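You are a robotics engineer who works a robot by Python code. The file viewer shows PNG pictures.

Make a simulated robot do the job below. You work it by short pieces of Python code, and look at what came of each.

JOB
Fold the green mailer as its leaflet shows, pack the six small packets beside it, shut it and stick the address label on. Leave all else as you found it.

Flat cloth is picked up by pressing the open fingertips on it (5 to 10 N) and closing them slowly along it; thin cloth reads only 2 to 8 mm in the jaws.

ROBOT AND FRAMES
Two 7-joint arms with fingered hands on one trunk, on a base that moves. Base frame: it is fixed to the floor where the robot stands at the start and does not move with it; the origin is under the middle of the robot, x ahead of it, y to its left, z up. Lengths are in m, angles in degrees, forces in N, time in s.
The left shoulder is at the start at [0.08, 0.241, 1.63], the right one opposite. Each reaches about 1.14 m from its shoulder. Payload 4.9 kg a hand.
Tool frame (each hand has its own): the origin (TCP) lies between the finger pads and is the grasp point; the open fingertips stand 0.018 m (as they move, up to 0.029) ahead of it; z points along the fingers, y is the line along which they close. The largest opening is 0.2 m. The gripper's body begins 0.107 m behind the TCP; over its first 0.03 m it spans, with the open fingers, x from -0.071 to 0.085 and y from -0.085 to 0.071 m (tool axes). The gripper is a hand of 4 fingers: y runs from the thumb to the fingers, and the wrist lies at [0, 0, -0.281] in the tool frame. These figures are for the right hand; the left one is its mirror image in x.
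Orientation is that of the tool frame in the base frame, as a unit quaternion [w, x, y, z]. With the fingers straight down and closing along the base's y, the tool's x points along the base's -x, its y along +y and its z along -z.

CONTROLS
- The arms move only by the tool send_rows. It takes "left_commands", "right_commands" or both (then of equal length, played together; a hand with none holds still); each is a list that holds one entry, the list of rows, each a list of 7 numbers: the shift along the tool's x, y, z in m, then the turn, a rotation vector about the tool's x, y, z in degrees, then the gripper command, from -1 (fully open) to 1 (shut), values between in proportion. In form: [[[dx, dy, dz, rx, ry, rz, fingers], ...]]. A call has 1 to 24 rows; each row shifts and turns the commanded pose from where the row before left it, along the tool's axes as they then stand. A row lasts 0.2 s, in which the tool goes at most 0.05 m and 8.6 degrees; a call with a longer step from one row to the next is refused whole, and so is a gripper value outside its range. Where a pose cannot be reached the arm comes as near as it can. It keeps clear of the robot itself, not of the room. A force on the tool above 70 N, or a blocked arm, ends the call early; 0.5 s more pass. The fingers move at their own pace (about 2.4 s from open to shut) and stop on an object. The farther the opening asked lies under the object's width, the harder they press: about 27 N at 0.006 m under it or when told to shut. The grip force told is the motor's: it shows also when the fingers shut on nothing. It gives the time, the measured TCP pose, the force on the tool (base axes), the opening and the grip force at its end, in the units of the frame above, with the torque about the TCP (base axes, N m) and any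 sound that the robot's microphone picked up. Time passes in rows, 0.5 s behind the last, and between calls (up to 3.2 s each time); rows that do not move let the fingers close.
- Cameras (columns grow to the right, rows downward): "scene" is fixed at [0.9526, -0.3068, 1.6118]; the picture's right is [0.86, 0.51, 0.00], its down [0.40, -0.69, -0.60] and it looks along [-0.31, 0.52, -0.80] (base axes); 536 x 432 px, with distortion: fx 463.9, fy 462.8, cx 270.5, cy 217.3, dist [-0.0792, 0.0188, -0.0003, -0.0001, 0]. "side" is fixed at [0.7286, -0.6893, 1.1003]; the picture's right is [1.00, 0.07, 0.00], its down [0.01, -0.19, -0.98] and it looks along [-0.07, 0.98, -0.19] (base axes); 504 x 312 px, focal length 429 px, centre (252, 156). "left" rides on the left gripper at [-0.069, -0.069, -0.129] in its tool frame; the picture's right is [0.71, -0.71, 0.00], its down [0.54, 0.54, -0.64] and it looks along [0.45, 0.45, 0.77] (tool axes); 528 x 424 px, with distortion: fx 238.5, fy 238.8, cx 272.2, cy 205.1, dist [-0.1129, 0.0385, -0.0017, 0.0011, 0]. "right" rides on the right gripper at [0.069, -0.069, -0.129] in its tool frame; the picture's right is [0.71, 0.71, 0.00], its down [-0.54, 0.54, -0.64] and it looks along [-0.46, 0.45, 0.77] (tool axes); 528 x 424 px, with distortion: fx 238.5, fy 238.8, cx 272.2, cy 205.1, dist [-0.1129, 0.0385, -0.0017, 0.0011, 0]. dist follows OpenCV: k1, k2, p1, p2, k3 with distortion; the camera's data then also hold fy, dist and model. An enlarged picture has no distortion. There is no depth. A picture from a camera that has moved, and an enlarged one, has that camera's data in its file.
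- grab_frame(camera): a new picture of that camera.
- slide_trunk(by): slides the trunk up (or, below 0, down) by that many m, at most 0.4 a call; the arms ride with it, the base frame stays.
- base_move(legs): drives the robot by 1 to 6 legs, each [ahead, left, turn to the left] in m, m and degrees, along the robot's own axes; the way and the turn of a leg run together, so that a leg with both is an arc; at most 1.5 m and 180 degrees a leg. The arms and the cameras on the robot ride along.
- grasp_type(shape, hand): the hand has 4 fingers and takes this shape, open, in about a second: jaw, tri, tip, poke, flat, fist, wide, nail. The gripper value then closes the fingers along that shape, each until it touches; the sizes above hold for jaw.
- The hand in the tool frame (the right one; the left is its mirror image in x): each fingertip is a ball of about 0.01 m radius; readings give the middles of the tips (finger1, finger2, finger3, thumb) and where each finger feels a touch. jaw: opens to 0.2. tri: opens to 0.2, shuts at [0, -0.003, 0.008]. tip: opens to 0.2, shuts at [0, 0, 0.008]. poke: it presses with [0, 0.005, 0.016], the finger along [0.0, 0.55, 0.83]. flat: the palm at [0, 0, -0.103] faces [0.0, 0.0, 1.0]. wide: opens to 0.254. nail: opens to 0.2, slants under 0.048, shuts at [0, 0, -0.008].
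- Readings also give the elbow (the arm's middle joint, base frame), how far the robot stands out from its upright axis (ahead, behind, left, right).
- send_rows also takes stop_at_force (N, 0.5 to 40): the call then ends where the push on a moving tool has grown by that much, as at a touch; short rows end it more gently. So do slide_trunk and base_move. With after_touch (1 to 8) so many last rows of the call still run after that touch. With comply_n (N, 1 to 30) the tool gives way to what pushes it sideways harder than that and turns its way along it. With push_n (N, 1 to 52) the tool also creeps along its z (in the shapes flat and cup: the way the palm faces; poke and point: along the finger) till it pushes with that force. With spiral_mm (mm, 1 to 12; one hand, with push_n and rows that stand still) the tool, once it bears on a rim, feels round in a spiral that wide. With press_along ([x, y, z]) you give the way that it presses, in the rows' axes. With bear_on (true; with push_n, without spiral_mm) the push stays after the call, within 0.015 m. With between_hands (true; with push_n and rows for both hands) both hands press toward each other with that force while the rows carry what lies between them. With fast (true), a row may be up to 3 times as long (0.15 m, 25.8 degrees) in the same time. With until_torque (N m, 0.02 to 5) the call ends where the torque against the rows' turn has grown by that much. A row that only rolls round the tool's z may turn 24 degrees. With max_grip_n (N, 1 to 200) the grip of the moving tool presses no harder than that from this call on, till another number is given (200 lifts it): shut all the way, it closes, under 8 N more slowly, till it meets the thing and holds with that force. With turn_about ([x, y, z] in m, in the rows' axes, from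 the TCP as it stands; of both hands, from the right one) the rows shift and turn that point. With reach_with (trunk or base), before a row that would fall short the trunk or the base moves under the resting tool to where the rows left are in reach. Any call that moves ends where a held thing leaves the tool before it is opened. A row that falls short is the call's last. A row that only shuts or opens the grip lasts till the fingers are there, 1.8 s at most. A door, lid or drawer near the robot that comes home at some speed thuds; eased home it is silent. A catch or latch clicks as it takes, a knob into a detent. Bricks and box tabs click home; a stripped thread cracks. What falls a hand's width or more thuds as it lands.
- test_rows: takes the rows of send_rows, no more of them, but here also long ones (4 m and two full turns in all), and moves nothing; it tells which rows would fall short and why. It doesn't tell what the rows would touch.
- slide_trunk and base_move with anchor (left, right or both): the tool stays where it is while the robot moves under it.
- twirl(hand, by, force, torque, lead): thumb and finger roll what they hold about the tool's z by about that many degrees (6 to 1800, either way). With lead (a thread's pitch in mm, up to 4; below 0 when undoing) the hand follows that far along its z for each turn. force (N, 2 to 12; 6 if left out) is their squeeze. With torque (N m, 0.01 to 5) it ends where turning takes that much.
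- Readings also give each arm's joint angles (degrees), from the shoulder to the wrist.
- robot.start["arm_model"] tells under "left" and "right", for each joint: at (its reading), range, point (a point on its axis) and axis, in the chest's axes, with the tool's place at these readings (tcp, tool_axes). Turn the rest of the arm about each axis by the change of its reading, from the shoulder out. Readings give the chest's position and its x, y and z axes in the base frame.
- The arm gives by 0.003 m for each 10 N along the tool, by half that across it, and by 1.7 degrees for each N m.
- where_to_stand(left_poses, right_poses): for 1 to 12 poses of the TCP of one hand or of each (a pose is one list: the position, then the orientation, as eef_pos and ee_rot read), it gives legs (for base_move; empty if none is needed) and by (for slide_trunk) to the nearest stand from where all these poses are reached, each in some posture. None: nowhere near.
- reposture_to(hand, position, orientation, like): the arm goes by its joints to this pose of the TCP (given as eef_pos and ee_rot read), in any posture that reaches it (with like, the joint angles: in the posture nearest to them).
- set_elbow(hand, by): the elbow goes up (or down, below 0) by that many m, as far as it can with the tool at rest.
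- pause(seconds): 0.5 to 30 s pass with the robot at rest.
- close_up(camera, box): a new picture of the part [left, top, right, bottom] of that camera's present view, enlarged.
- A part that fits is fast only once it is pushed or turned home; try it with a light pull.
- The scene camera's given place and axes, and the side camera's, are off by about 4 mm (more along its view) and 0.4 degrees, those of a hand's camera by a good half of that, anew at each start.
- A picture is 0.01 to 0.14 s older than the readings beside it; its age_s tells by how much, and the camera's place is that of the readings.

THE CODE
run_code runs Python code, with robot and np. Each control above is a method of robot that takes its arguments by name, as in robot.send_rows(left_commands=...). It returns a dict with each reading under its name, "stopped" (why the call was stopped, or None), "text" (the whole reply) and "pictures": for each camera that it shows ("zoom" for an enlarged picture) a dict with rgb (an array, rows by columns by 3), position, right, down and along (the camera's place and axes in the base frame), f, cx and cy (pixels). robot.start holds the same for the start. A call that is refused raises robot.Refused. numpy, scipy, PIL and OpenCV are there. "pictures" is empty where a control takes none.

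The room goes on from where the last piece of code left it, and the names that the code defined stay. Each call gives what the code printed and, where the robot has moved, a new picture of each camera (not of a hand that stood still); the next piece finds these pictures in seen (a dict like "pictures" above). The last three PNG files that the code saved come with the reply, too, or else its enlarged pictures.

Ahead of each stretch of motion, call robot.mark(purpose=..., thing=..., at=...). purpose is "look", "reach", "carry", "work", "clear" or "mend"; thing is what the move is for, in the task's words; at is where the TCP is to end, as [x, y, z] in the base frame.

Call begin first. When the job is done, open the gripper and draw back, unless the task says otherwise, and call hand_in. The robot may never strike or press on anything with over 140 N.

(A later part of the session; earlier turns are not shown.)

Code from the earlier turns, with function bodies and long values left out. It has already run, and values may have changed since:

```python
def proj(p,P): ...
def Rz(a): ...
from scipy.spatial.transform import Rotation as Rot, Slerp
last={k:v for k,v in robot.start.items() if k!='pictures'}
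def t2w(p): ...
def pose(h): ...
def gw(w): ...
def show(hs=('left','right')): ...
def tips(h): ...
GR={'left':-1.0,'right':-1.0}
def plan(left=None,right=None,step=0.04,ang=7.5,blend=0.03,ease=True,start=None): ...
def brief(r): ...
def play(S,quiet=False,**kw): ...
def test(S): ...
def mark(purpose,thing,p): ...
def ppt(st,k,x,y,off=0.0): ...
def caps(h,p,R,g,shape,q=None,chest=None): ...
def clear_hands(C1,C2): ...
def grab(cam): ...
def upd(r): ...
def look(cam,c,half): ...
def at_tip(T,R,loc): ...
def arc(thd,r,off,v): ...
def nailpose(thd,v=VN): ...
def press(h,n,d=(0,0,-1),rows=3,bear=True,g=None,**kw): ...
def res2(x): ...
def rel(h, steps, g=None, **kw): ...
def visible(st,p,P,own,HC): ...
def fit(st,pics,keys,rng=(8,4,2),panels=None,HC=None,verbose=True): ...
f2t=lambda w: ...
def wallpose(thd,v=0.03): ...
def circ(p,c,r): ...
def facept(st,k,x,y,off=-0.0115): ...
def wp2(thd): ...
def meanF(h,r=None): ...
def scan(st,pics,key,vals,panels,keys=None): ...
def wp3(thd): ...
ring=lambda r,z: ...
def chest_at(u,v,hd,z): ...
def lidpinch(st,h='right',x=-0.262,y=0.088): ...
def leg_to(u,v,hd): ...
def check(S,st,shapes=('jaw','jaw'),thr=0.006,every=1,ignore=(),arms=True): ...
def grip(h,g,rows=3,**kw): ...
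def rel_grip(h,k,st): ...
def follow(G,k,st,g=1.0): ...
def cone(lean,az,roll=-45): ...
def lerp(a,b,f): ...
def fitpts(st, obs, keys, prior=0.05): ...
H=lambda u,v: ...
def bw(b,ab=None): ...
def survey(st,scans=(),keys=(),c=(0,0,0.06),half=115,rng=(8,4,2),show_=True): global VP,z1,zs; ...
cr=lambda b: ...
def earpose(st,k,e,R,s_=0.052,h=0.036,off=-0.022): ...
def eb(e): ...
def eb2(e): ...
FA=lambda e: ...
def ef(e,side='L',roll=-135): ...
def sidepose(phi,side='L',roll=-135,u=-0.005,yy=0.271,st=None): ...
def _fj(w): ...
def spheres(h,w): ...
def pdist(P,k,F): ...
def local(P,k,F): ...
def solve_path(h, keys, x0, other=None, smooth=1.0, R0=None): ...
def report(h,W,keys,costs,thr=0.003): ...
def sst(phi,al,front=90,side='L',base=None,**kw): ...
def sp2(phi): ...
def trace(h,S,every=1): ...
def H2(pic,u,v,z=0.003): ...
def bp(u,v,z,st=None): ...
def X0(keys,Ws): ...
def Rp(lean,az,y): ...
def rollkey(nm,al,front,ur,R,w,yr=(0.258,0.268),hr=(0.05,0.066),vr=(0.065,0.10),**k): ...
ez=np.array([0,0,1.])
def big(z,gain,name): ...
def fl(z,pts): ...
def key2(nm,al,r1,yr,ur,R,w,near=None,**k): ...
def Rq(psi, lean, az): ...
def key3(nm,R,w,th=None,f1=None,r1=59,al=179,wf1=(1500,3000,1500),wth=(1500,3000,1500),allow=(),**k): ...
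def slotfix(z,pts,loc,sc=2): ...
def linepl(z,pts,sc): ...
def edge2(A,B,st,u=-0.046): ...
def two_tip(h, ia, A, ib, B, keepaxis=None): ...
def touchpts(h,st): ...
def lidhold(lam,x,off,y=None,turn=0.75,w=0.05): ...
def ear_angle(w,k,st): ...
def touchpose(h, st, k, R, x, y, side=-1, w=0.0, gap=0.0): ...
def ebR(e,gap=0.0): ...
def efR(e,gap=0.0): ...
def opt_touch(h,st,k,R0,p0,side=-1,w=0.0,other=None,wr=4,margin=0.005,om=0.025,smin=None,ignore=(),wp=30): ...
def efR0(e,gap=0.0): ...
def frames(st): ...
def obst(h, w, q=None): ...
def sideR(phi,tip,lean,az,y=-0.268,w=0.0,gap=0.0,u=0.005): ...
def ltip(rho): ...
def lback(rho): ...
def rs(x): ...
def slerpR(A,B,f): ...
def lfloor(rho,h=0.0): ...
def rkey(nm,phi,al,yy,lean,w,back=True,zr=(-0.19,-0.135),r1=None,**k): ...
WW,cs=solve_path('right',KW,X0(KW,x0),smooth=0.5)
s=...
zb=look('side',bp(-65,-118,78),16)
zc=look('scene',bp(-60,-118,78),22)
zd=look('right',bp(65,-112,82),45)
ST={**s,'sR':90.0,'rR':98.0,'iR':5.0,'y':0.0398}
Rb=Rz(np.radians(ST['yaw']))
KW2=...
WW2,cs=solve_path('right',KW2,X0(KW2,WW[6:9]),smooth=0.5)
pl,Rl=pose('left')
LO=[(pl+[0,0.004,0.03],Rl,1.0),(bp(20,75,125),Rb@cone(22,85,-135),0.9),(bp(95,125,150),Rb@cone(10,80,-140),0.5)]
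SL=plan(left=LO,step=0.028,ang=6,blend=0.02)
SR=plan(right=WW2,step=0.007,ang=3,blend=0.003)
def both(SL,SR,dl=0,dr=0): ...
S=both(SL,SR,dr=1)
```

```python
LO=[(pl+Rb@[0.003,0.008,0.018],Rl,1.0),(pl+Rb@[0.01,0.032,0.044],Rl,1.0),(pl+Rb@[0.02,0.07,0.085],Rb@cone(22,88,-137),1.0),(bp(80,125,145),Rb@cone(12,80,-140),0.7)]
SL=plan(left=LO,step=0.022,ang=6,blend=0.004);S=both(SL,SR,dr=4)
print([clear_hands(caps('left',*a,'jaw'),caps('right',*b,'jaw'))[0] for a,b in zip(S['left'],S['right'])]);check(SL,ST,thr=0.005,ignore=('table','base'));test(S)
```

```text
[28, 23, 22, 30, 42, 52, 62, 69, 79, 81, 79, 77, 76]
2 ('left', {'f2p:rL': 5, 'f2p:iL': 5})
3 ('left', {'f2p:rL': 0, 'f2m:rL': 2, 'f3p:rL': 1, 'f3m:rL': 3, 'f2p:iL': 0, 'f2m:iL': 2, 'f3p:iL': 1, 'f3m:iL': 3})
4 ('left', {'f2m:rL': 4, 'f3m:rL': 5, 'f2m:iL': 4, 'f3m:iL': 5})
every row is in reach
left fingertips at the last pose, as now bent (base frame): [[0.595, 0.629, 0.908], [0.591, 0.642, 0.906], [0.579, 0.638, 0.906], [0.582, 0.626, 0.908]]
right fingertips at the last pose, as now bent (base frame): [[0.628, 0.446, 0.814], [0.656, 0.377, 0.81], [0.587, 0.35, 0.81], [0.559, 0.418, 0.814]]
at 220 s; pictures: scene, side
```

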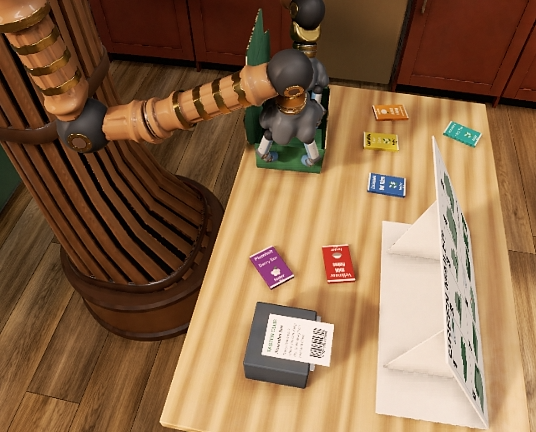

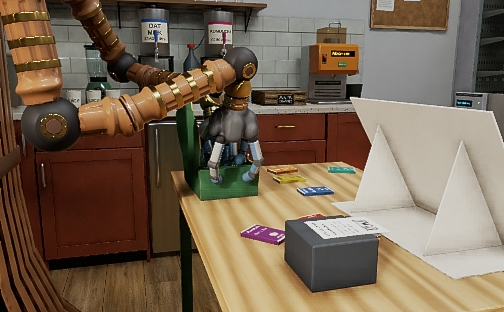

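```python
LO=[(pl+Rb@[0.004,0.006,0.018],Rl,1.0),(pl+Rb@[0.013,0.022,0.045],Rl,1.0),(pl+Rb@[0.024,0.062,0.088],Rb@cone(22,88,-137),1.0),(bp(80,125,145),Rb@cone(12,80,-140),0.7)]
SL=plan(left=LO,step=0.022,ang=6,blend=0.004,start={'left':(pl-[0,0,0.007],Rl,1.0)});S=both(SL,SR,dr=4)
print([clear_hands(caps('left',*a,'jaw'),caps('right',*b,'jaw'))[0] for a,b in zip(S['left'],S['right'])]);check({'left':SL['left'][1:]},ST,thr=0.004,ignore=('table','base'))
mark('work','right inner wall of the mailer',WW2[-1][0]);r=play(S);show();touchpts('right',ST);print(last['right_fingertips'])
s=survey({**ST,'rR':95.0,'iR':63.0},keys=('x','y','yaw','sR','iR','front','back','lid'),rng=(6,3,2),c=(0,-0.05,0.08),half=100)
zd=look('right',bp(0,-100,10,s),130);big(zd,2.0,'b.png');ze=look('left',bp(0,-105,20,s),60);big(ze,2.0,'c.png')
```

```text
[34, 27, 18, 22, 33, 44, 57, 66, 77, 80, 79, 77, 76]
t 222.6 stopped: None | right_touch: [[0.022, 0.0033, 0.0107], [0.0041, 0.0204, 0.0051], [-0.0181, -0.0041, 0.0022], [-0.006, -0.0243, 0.0041]] | left joints allow a turn about the tool's z of: [270.0, -100.0] | right joints allow a turn about the tool's z of: [100.0, -310.0]
left p [0.0914 0.1672 0.1428] z [-0.03 -0.21 -0.98] y [ 0.73  0.66 -0.16] F [ 0.2  0.6 -0.4] w 0.0298 gf 0.1 jaw
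   q [57.0, 60.6, -101.6, 109.0, 66.7, -80.8, 97.1] elbow [-0.169  0.54   0.444]
right p [ 0.0319 -0.0653  0.0414] z [ 0.    0.06 -1.  ] y [ 0.74 -0.67 -0.04] F [2.4 0.2 5.5] w 0.0612 gf 21.5 jaw
   q [19.6, 4.2, -41.5, 106.0, 6.0, -107.4, 66.0] elbow [-0.345 -0.237  0.225]
  f1 touch [ 28.3 -91.8  31.6] from centre [ 1.7 -7.1 -9.9]
  f2 touch [  27.8 -116.9   35.7] from centre [ 0.9  7.1 -3.9]
  f3 touch [  -5.2 -115.5   38.6] from centre [ 0.3  7.8 -1.8]
  th touch [-11.  -92.6  38. ] from centre [ 0.2 -8.5 -2.9]
[[0.0263, -0.0033, 0.0012], [-0.0014, 0.0246, 0.0008], [-0.0238, 0.0011, -0.0001], [0.0, -0.0305, 0.0017]]
{'x': 14.6, 'y': 44.1, 'yaw': 0.4, 'sR': 90.2, 'iR': 67.1, 'front': 88.3, 'back': 85.8, 'lid': 2.3} n 755 med 0.7
at 223 s; pictures: scene, right, left, side, a.png, b.png, c.png
```

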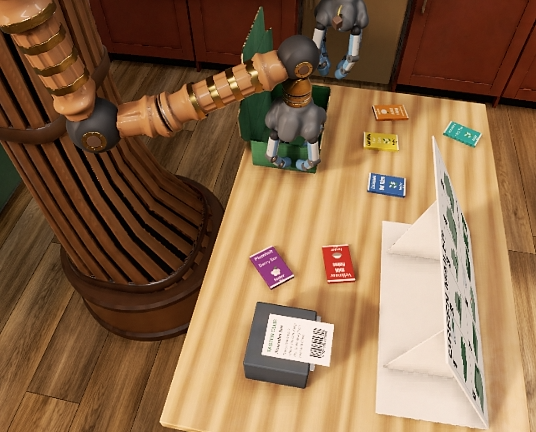

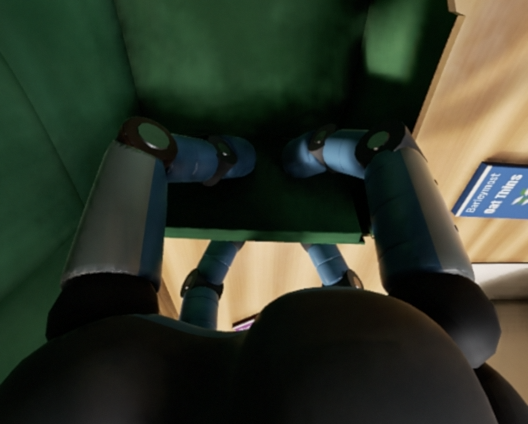

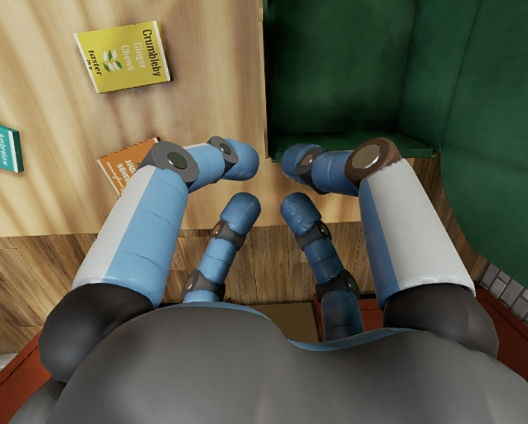

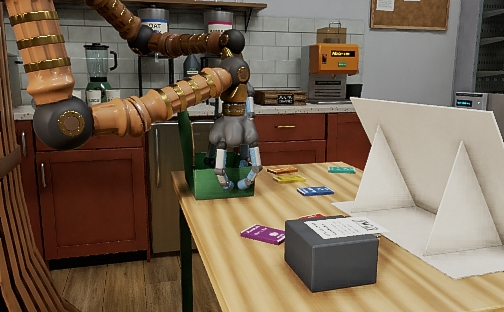

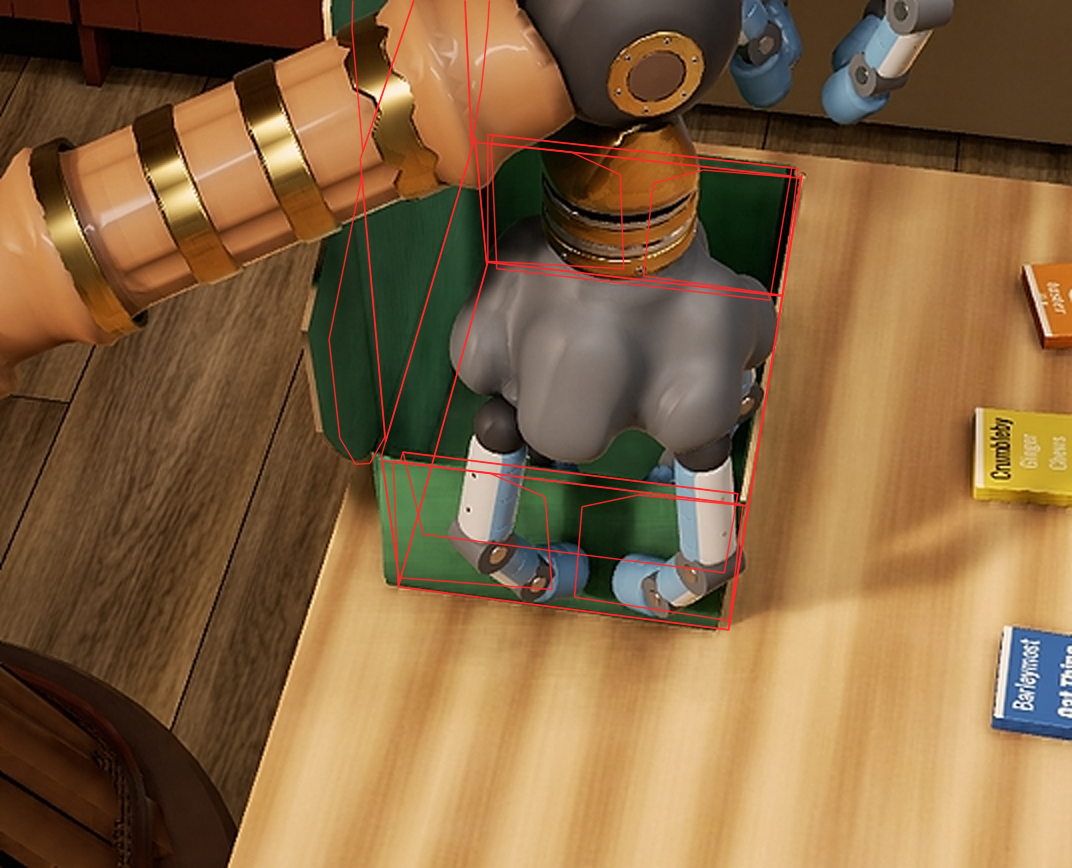

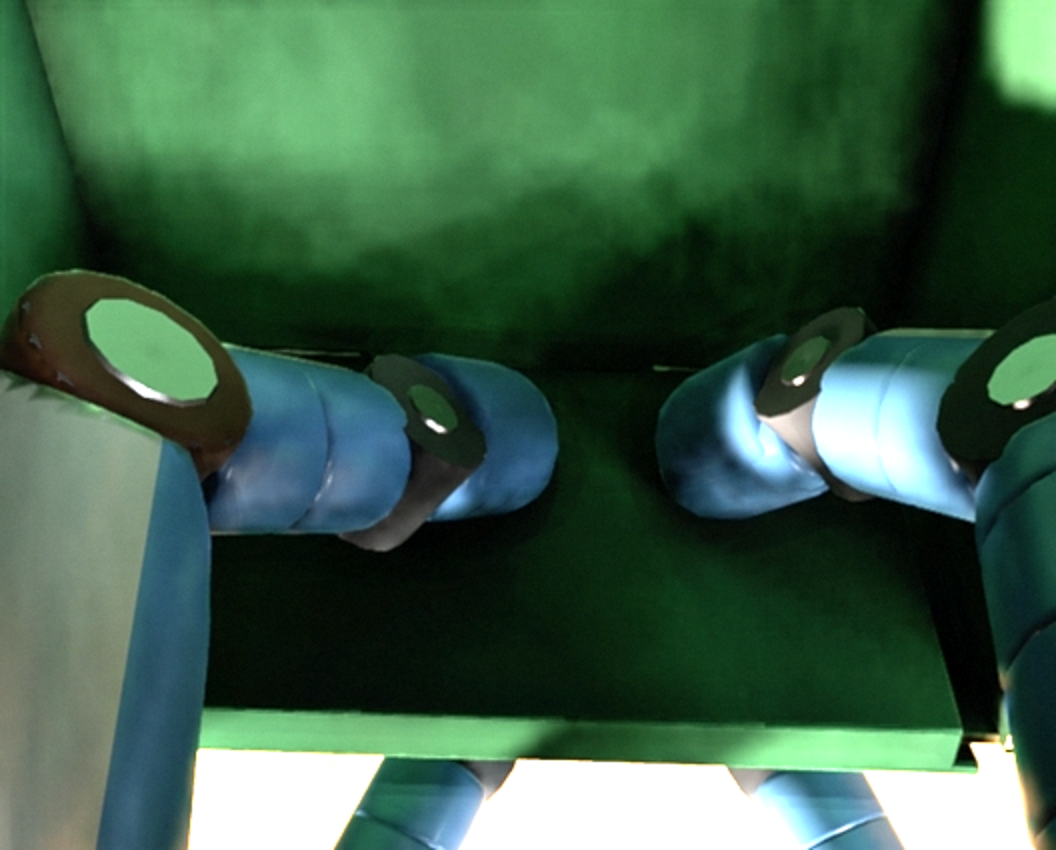

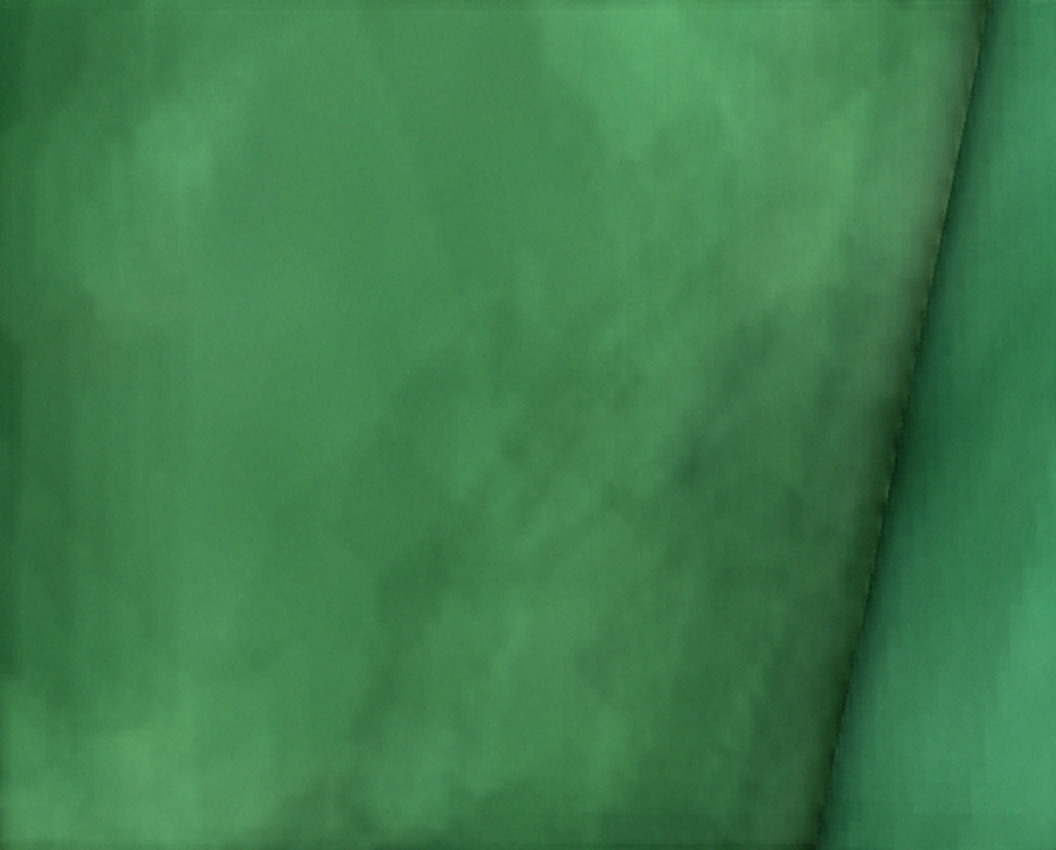

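```python
p,R=pose('right');ev=Rb@np.array([0,1,0.])
rows=[[*map(float,R.T@(-0.002*ev+0.0005*ez)),0,0,0,g] for g in(gw(0.035),gw(0.02),1.0,1.0)]+[[0,0,0,0,0,0,1.0]]*3
mark('work','right inner wall of the mailer',p-0.008*ev)
r=upd(robot.send_rows(right_commands=[rows]));GR['right']=1.0;brief(r);show(['right']);print(last['right_fingertips']);touchpts('right',s)
zd=look('right',bp(0,-100,10,s),130);big(zd,3.0,'b.png')
s=survey({**s,'x':0.011,'yaw':-0.5},keys=('x','y','yaw','front','back','lid'),rng=(8,4,2),c=(0,-0.02,0.08),half=125)
```

```text
t 224.8 stopped: None | left_mean force: [-0.07, 0.04, -0.03] | right_mean force: [0.23, 0.1, -0.27] | right_touch: [[0.0085, 0.0022, -0.0015], [0.0014, 0.0082, 0.0032], [-0.0083, -0.0013, 0.0037], [-0.0048, -0.0138, 0.0002]] | right joints allow a turn about the tool's z of: [100.0, -310.0]
right p [ 0.0331 -0.0739  0.0406] z [-0.01  0.05 -1.  ] y [ 0.74 -0.67 -0.04] F [-0.3 -0.2 -0.8] w 0.0442 gf 27.2 jaw
   q [19.9, 4.3, -41.1, 105.9, 5.8, -108.2, 65.4] elbow [-0.343 -0.241  0.227]
[[0.0142, -0.0031, -0.0013], [-0.0024, 0.013, -0.0013], [-0.0137, 0.0019, -0.0018], [0.0001, -0.0188, 0.0017]]
  f1 touch [  25.  -113.5   42.3] from centre [ 0.  -7.8 -0.2]
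  f2 touch [  24.6 -122.5   37.1] from centre [-1.   6.3 -4.2]
  f3 touch [  11.  -123.2   36.7] from centre [ 1.3  6.4 -5.2]
  th touch [   4.2 -112.3   40.8] from centre [ 0.4 -7.1  1.2]
{'x': 6.3, 'y': 41.1, 'yaw': 0.4, 'front': 88.0, 'back': 85.8, 'lid': 3.6} n 834 med 0.77
at 225 s; pictures: scene, right, side, b.png, a.png
```

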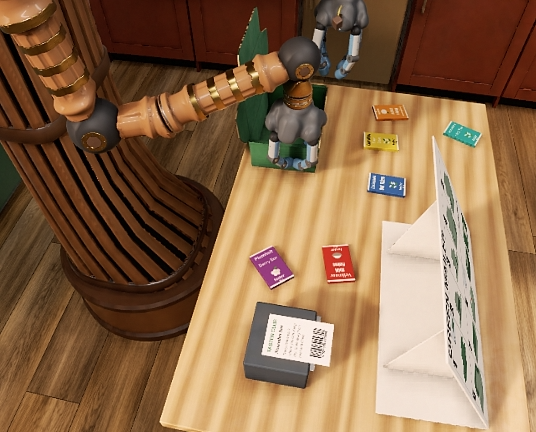

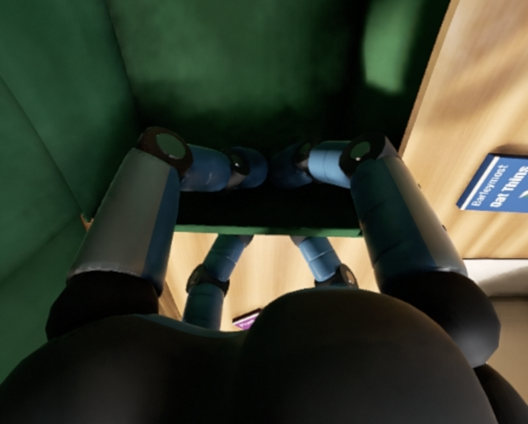

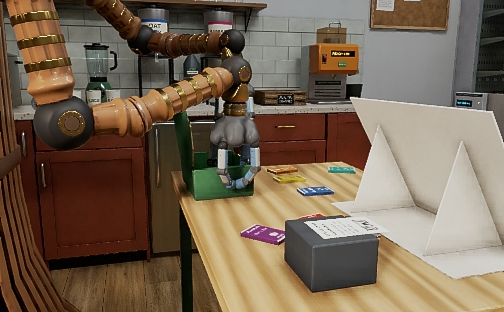

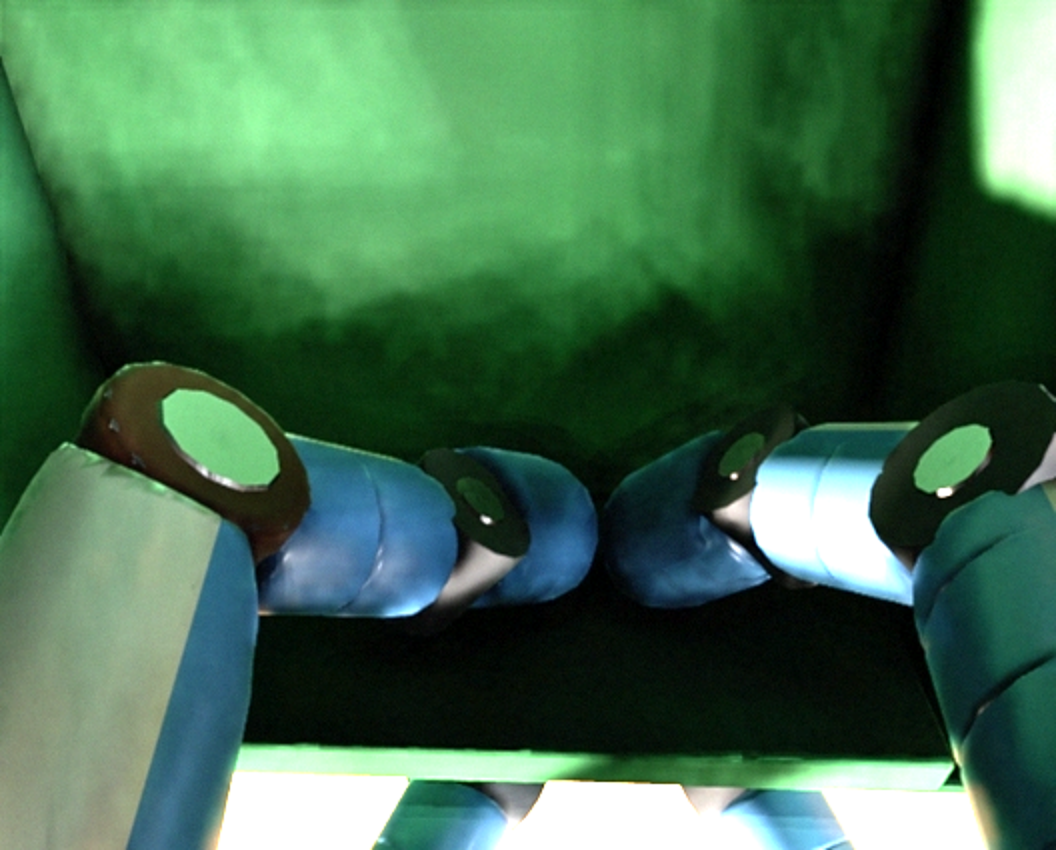

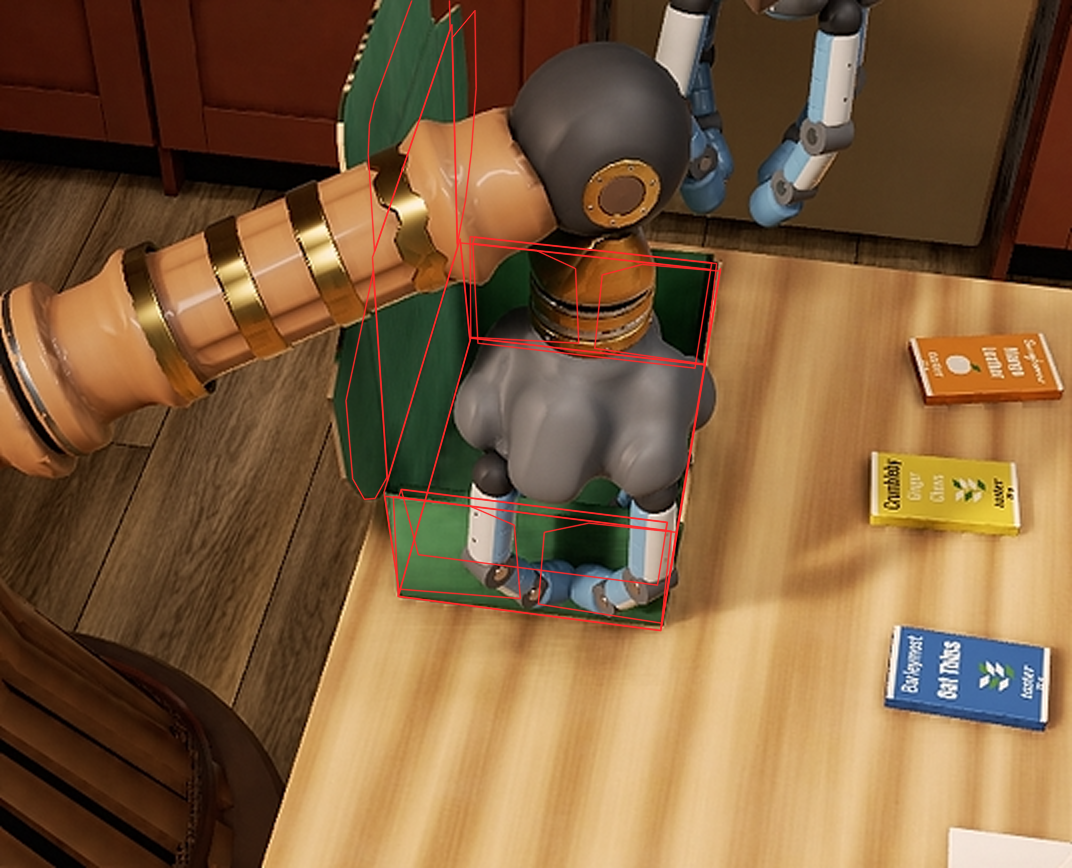

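```python
mark('work','right inner wall of the mailer',pose('right')[0]-0.008*ez)
r=rel('right',[-0.003*ez]*4+[0*ez],stop_at_force=25);show(['right']);touchpts('right',s)
zd=look('right',bp(-40,-110,3,s),40);big(zd,5.0,'b.png')
zb=look('side',bp(-60,-118,78,s),20);big(zb,1.6,'c.png')
```

```text
t 226.2 stopped: None | right_touch: [[0.0085, 0.0011, -0.0007], [-0.0028, 0.0078, 0.0023], [-0.0092, 0.0, 0.0032], [-0.0049, -0.0143, 0.0002]] | right joints allow a turn about the tool's z of: [100.0, -310.0]
right p [ 0.0344 -0.0745  0.0372] z [-0.    0.05 -1.  ] y [ 0.74 -0.67 -0.03] F [-0.2  0.8 18.6] w 0.045 gf 27.5 jaw
   q [20.0, 4.2, -40.9, 105.4, 5.7, -107.4, 65.1] elbow [-0.346 -0.239  0.226]
  f1 touch [  33.8 -110.4   38.1] from centre [-0.4 -6.7 -1.1]
  f2 touch [  31.1 -123.    34.6] from centre [-3.   3.6 -3.7]
  f3 touch [  21.  -122.4   33.7] from centre [ 1.7  4.8 -4.8]
  th touch [  13.4 -109.6   37.3] from centre [-0.2 -5.9 -0.9]
at 226 s; pictures: scene, right, side, b.png, c.png
```

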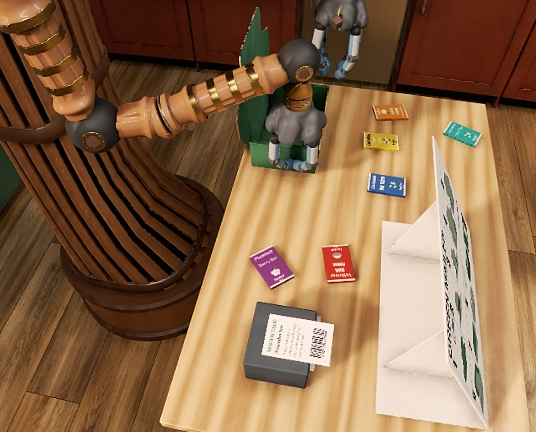

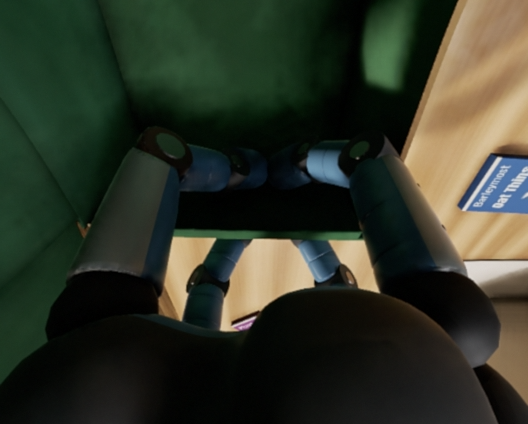

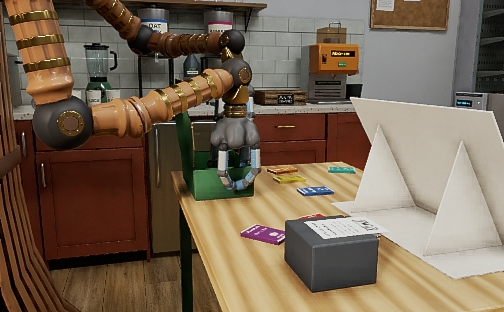

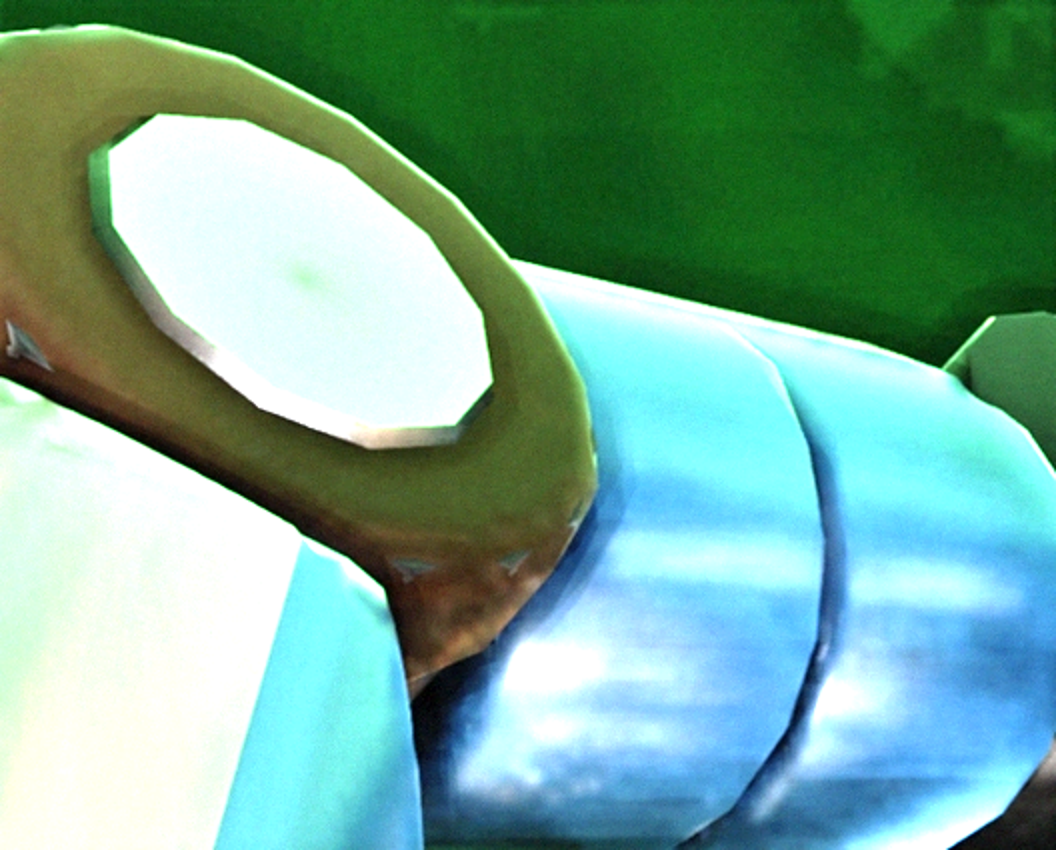

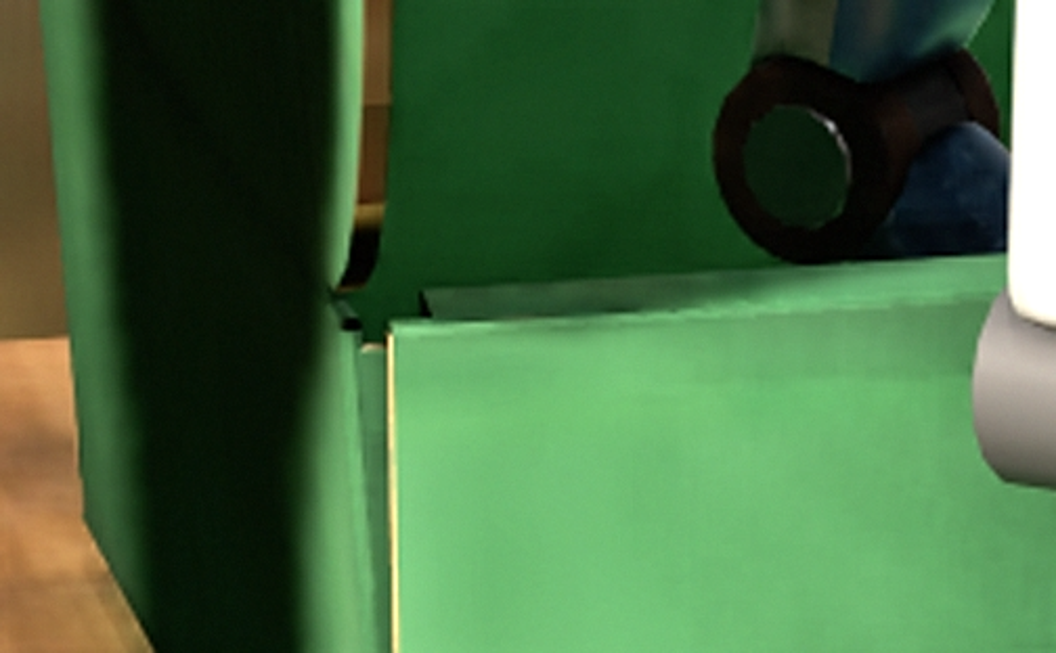

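```python
p,R=pose('right')
rows=[[*map(float,R.T@d),0,0,0,g] for d,g in[(0.003*ez,gw(0.04)),(0.003*ez,gw(0.05)),(0.002*ez,gw(0.058)),(0*ez,gw(0.06)),(0*ez,gw(0.06))]]
mark('clear','right inner wall of the mailer',p+0.004*ez)
r=upd(robot.send_rows(right_commands=[rows]));GR['right']=gw(0.06);brief(r);r=upd(robot.pause(seconds=1.0));brief(r);show(['right']);print(last['right_fingertips']);touchpts('right',s)
s=survey({**s,'rR':87.0,'iR':92.0,'lid':-5.0},scans=[('lid',np.arange(-20,8,1.0),['lid','dR','dL','tuck'])],keys=('x','y','yaw','front','back','lid'),rng=(8,4,2),c=(0,-0.02,0.08),half=125)
zd=look('right',bp(0,-105,10,s),110);big(zd,4.0,'b.png')
```

```text
t 228.2 stopped: None | left_mean force: [0.02, 0.25, -0.1] | right_mean force: [-0.38, -0.41, -0.03] | right joints allow a turn about the tool's z of: [100.0, -310.0]
t 229.2 stopped: None | left_mean force: [0.33, -0.09, 0.21] | right_mean force: [-0.11, 0.03, 0.21]
right p [ 0.0326 -0.0729  0.0368] z [-0.    0.05 -1.  ] y [ 0.74 -0.67 -0.04] F [ 0.5 -0.7 -0.1] w 0.0609 gf 0.0 jaw
   q [19.9, 4.0, -40.8, 105.7, 5.7, -107.6, 65.0] elbow [-0.348 -0.236  0.227]
[[0.0398, -0.0003, 0.008], [0.0, 0.04, 0.0081], [-0.0386, 0.0004, 0.0076], [-0.0005, -0.0399, 0.0081]]
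lid best 2.0 score 0.075 median 0.055
{'x': 10.9, 'y': 42.0, 'yaw': 1.8, 'front': 87.8, 'back': 85.8, 'lid': 0.2} n 947 med 0.7
at 229 s; pictures: scene, right, side, a.png, b.png
```

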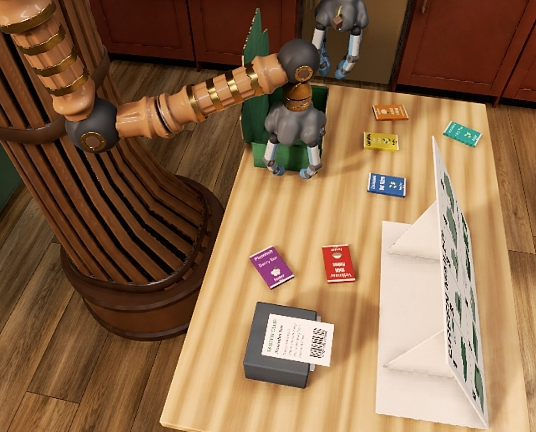

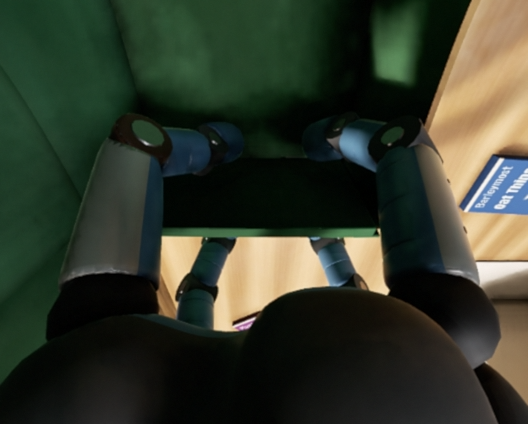

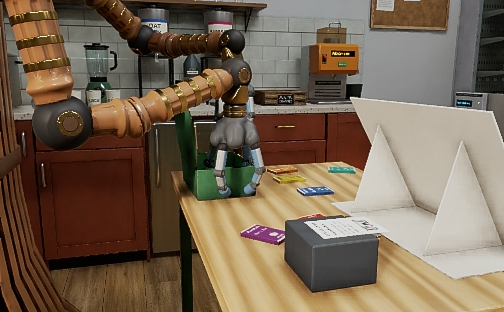

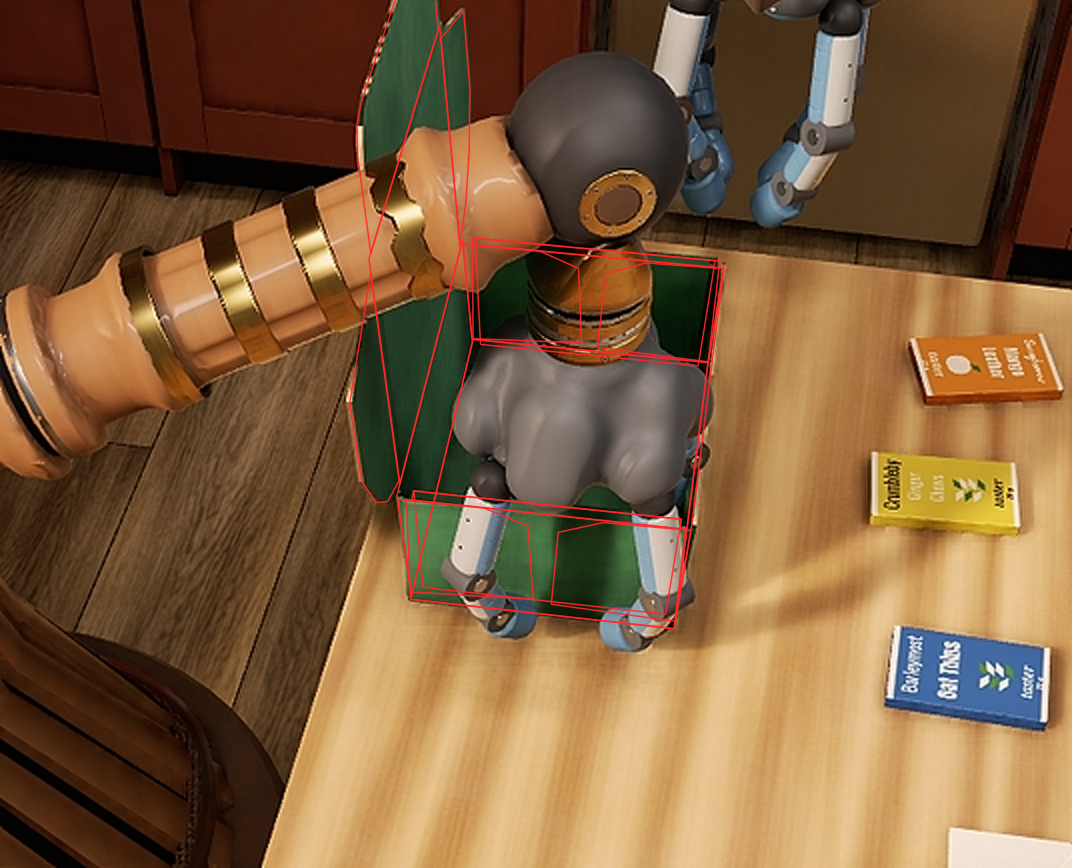

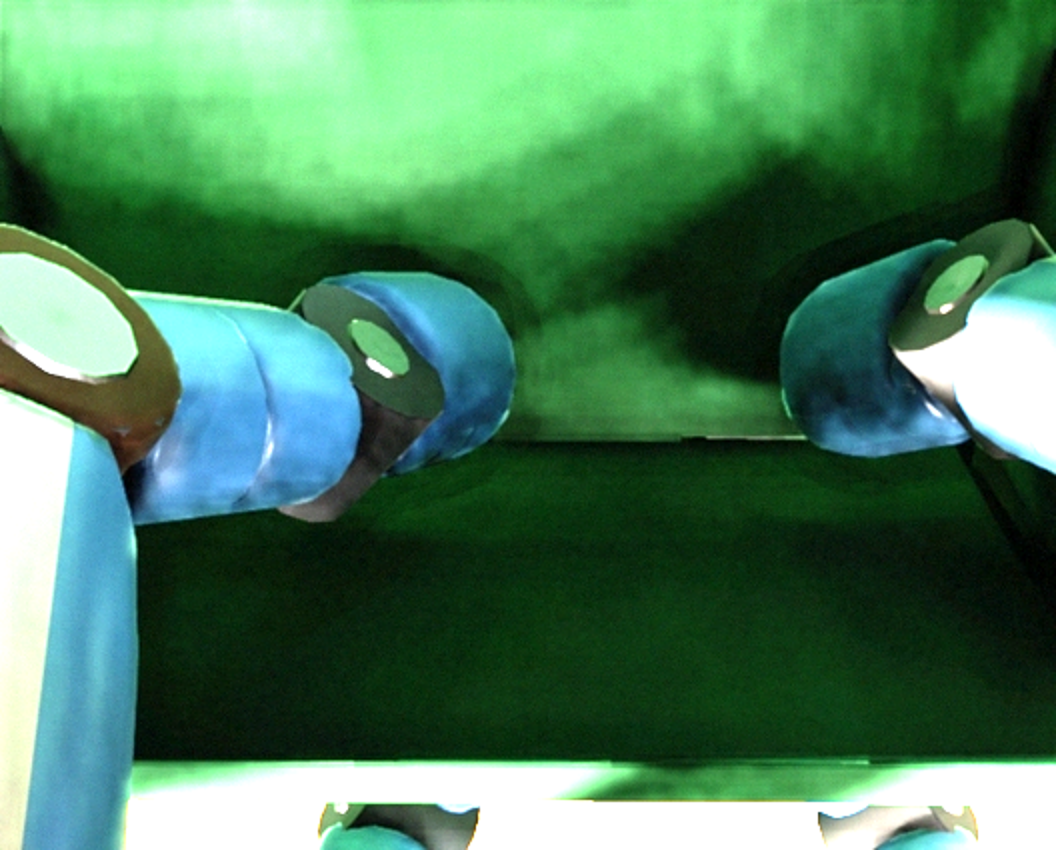

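```python
ST={**s};Rb=Rz(np.radians(ST['yaw']))
zs=look('scene',(0,0.03,0.12),170);big(zs,1.0,'a.png')
pr=grab('right');big(pr,1.0,'b.png')
z1=look('side',(0,0.0,0.12),150);big(z1,1.0,'c.png')
print(pose('right'),pose('left'))
```

```text
(array([ 0.0326, -0.0729,  0.0368]), array([[ 0.6734,  0.7392, -0.0049],
       [ 0.7384, -0.6723,  0.0524],
       [ 0.0354, -0.0389, -0.9986]])) (array([0.0916, 0.1669, 0.1425]), array([[-0.6799,  0.7326, -0.0308],
       [ 0.7216,  0.661 , -0.206 ],
       [-0.1305, -0.1623, -0.9781]]))
at 229 s; pictures: a.png, b.png, c.png
```

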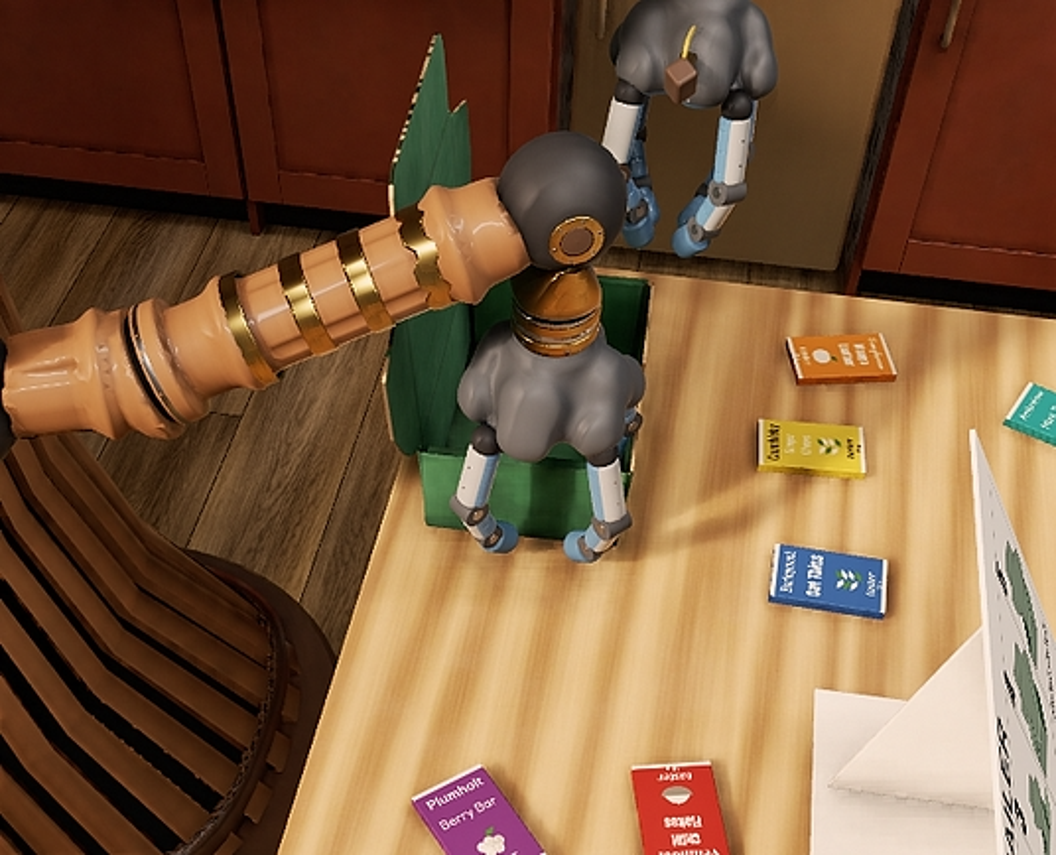

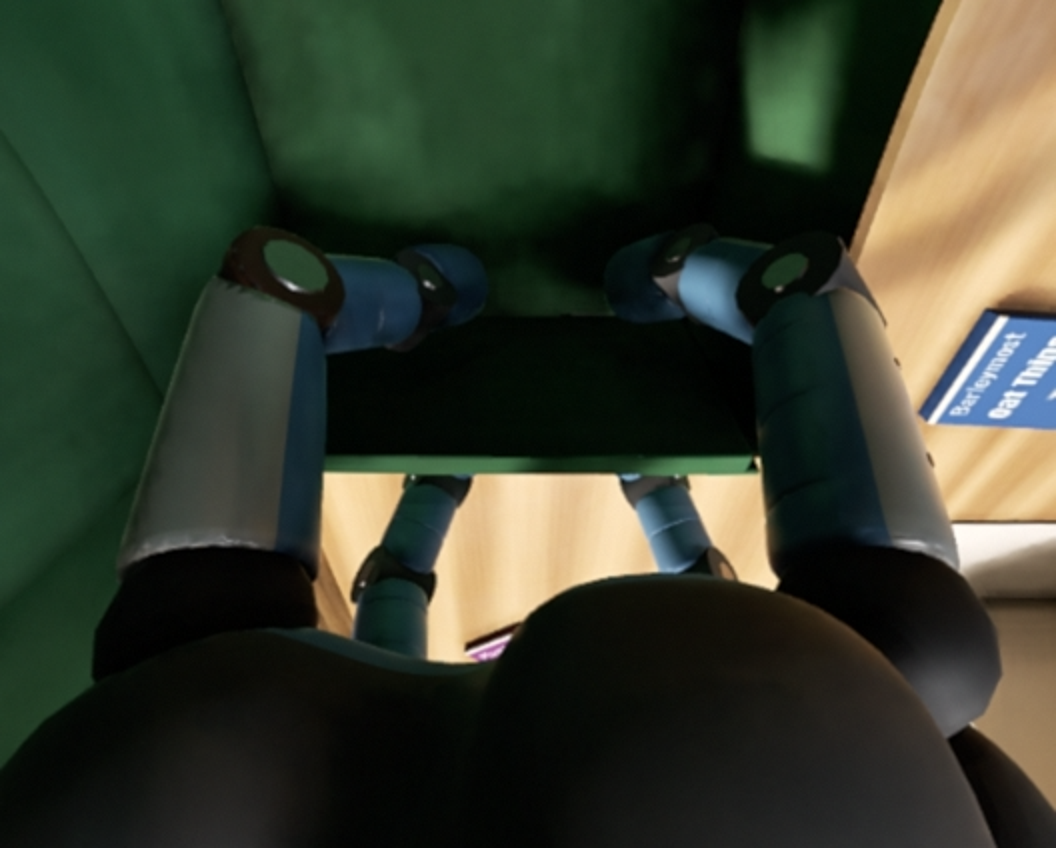

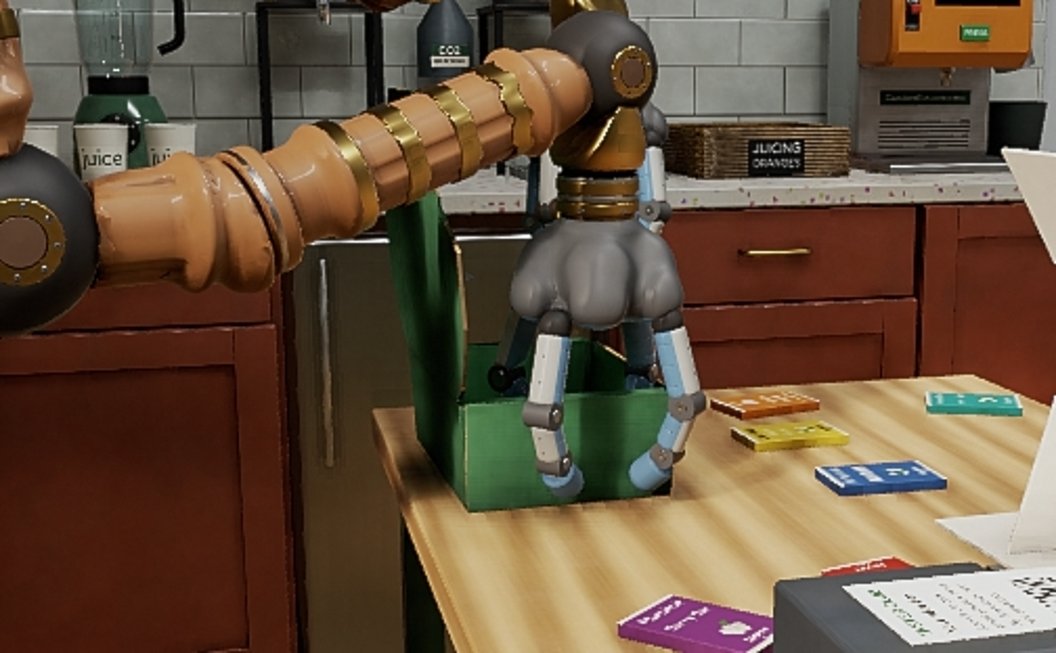

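```python
p0,R0=pose('right')
Rc=Rb@cone(8,-90,135)
print(np.round(Rc,3), np.degrees(Rot.from_matrix(R0.T@Rc).magnitude()))
tgt=bp(3,-113,82);print(tgt)
pa=np.array([p0[0]-0.004,p0[1]-0.002,0.106]);pb=tgt+np.array([0,0,0.028])-0.008*Rc[:,2]*0
S=plan(right=[(pa,slerpR(R0,Rc,0.4),gw(0.052)),(pb+[0,-0.002,0],Rc,1.0)],step=0.03,blend=0.004)
print(len(S['right']))
check(S,ST,thr=0.008)
for w in S['right']:print(w[0].round(4),round(w[2],2))
test(S)
```

```text
[[ 0.684  0.729 -0.004]
 [ 0.723 -0.677  0.139]
 [ 0.098 -0.098 -0.99 ]] 5.060484624002013
[ 0.0175 -0.0709  0.082 ]
7
0 ('right', {'f1p:front': -3, 'f1m:front': -3, 'f1d:front': 6})
1 ('right', {'f1m:front': 2, 'f1d:front': 7})
[ 0.0326 -0.0729  0.0368] 0.4
[ 0.0317 -0.0733  0.0514] 0.42
[ 0.03   -0.0742  0.0806] 0.45
[ 0.0279 -0.0748  0.1062] 0.51
[ 0.0237 -0.074   0.1077] 0.71
[ 0.0196 -0.0733  0.1092] 0.9
[ 0.0175 -0.0729  0.11  ] 1.0
every row is in reach
right fingertips at the last pose, as now bent (base frame): [[0.612, 0.422, 0.887], [0.632, 0.369, 0.879], [0.58, 0.35, 0.879], [0.56, 0.401, 0.887]]
at 229 s; pictures: scene, side
```

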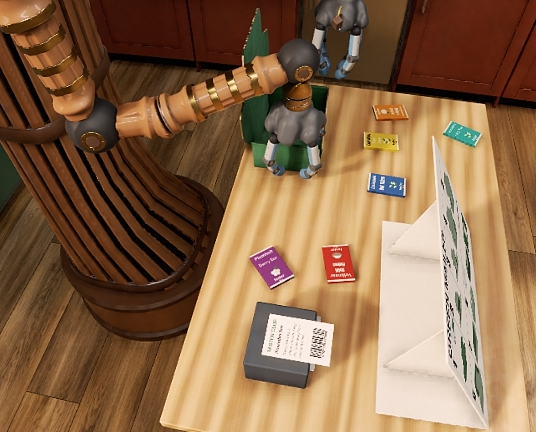

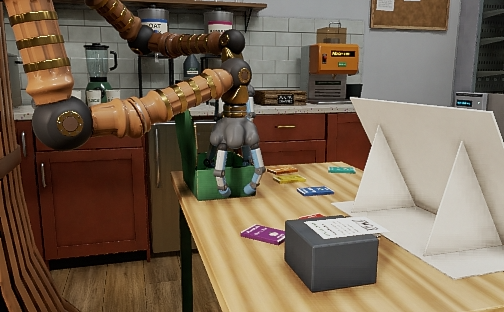

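```python
mark('work','right inner wall of the mailer (press its top down)',tgt+[0,0,0.016])
S=plan(right=[(p0+[-0.006,0,0.02],R0,0.4),(np.array([0.022,-0.0745,0.106]),slerpR(R0,Rc,0.7),0.4),(pb+[0,-0.001,-0.003],Rc,1.0)],step=0.03,blend=0.004)
S['right']=[(p,R,(g if g>0.45 else 0.4)) for p,R,g in S['right']]
S['right']+= [S['right'][-1]]*1
check(S,ST,thr=0.004)
r=play(S)
print(pose('right')[0],last['right_gripper_width'],last['right_grasp_force'],local(tips('right'),'base',frames(ST)).round(4))
pr=grab('right');big(pr,1.3,'b.png')
s=survey(ST,keys=('x','y','yaw'),c=(0.01,0.03,0.06))
```

```text
0 ('right', {'f1p:front': -3, 'f1m:front': -3})
t 231.2 stopped: None | right joints allow a turn about the tool's z of: [100.0, -320.0]
[ 0.0184 -0.0719  0.1075] 0.0061 0.1 [[ 0.0137 -0.1032  0.1003]
 [ 0.0142 -0.1237  0.0969]
 [-0.006  -0.1219  0.0972]
 [-0.0059 -0.1035  0.1007]]
{'x': 11.7, 'y': 41.0, 'yaw': 1.9} n 1137 med 0.73
at 231 s; pictures: scene, right, side, b.png, a.png
```

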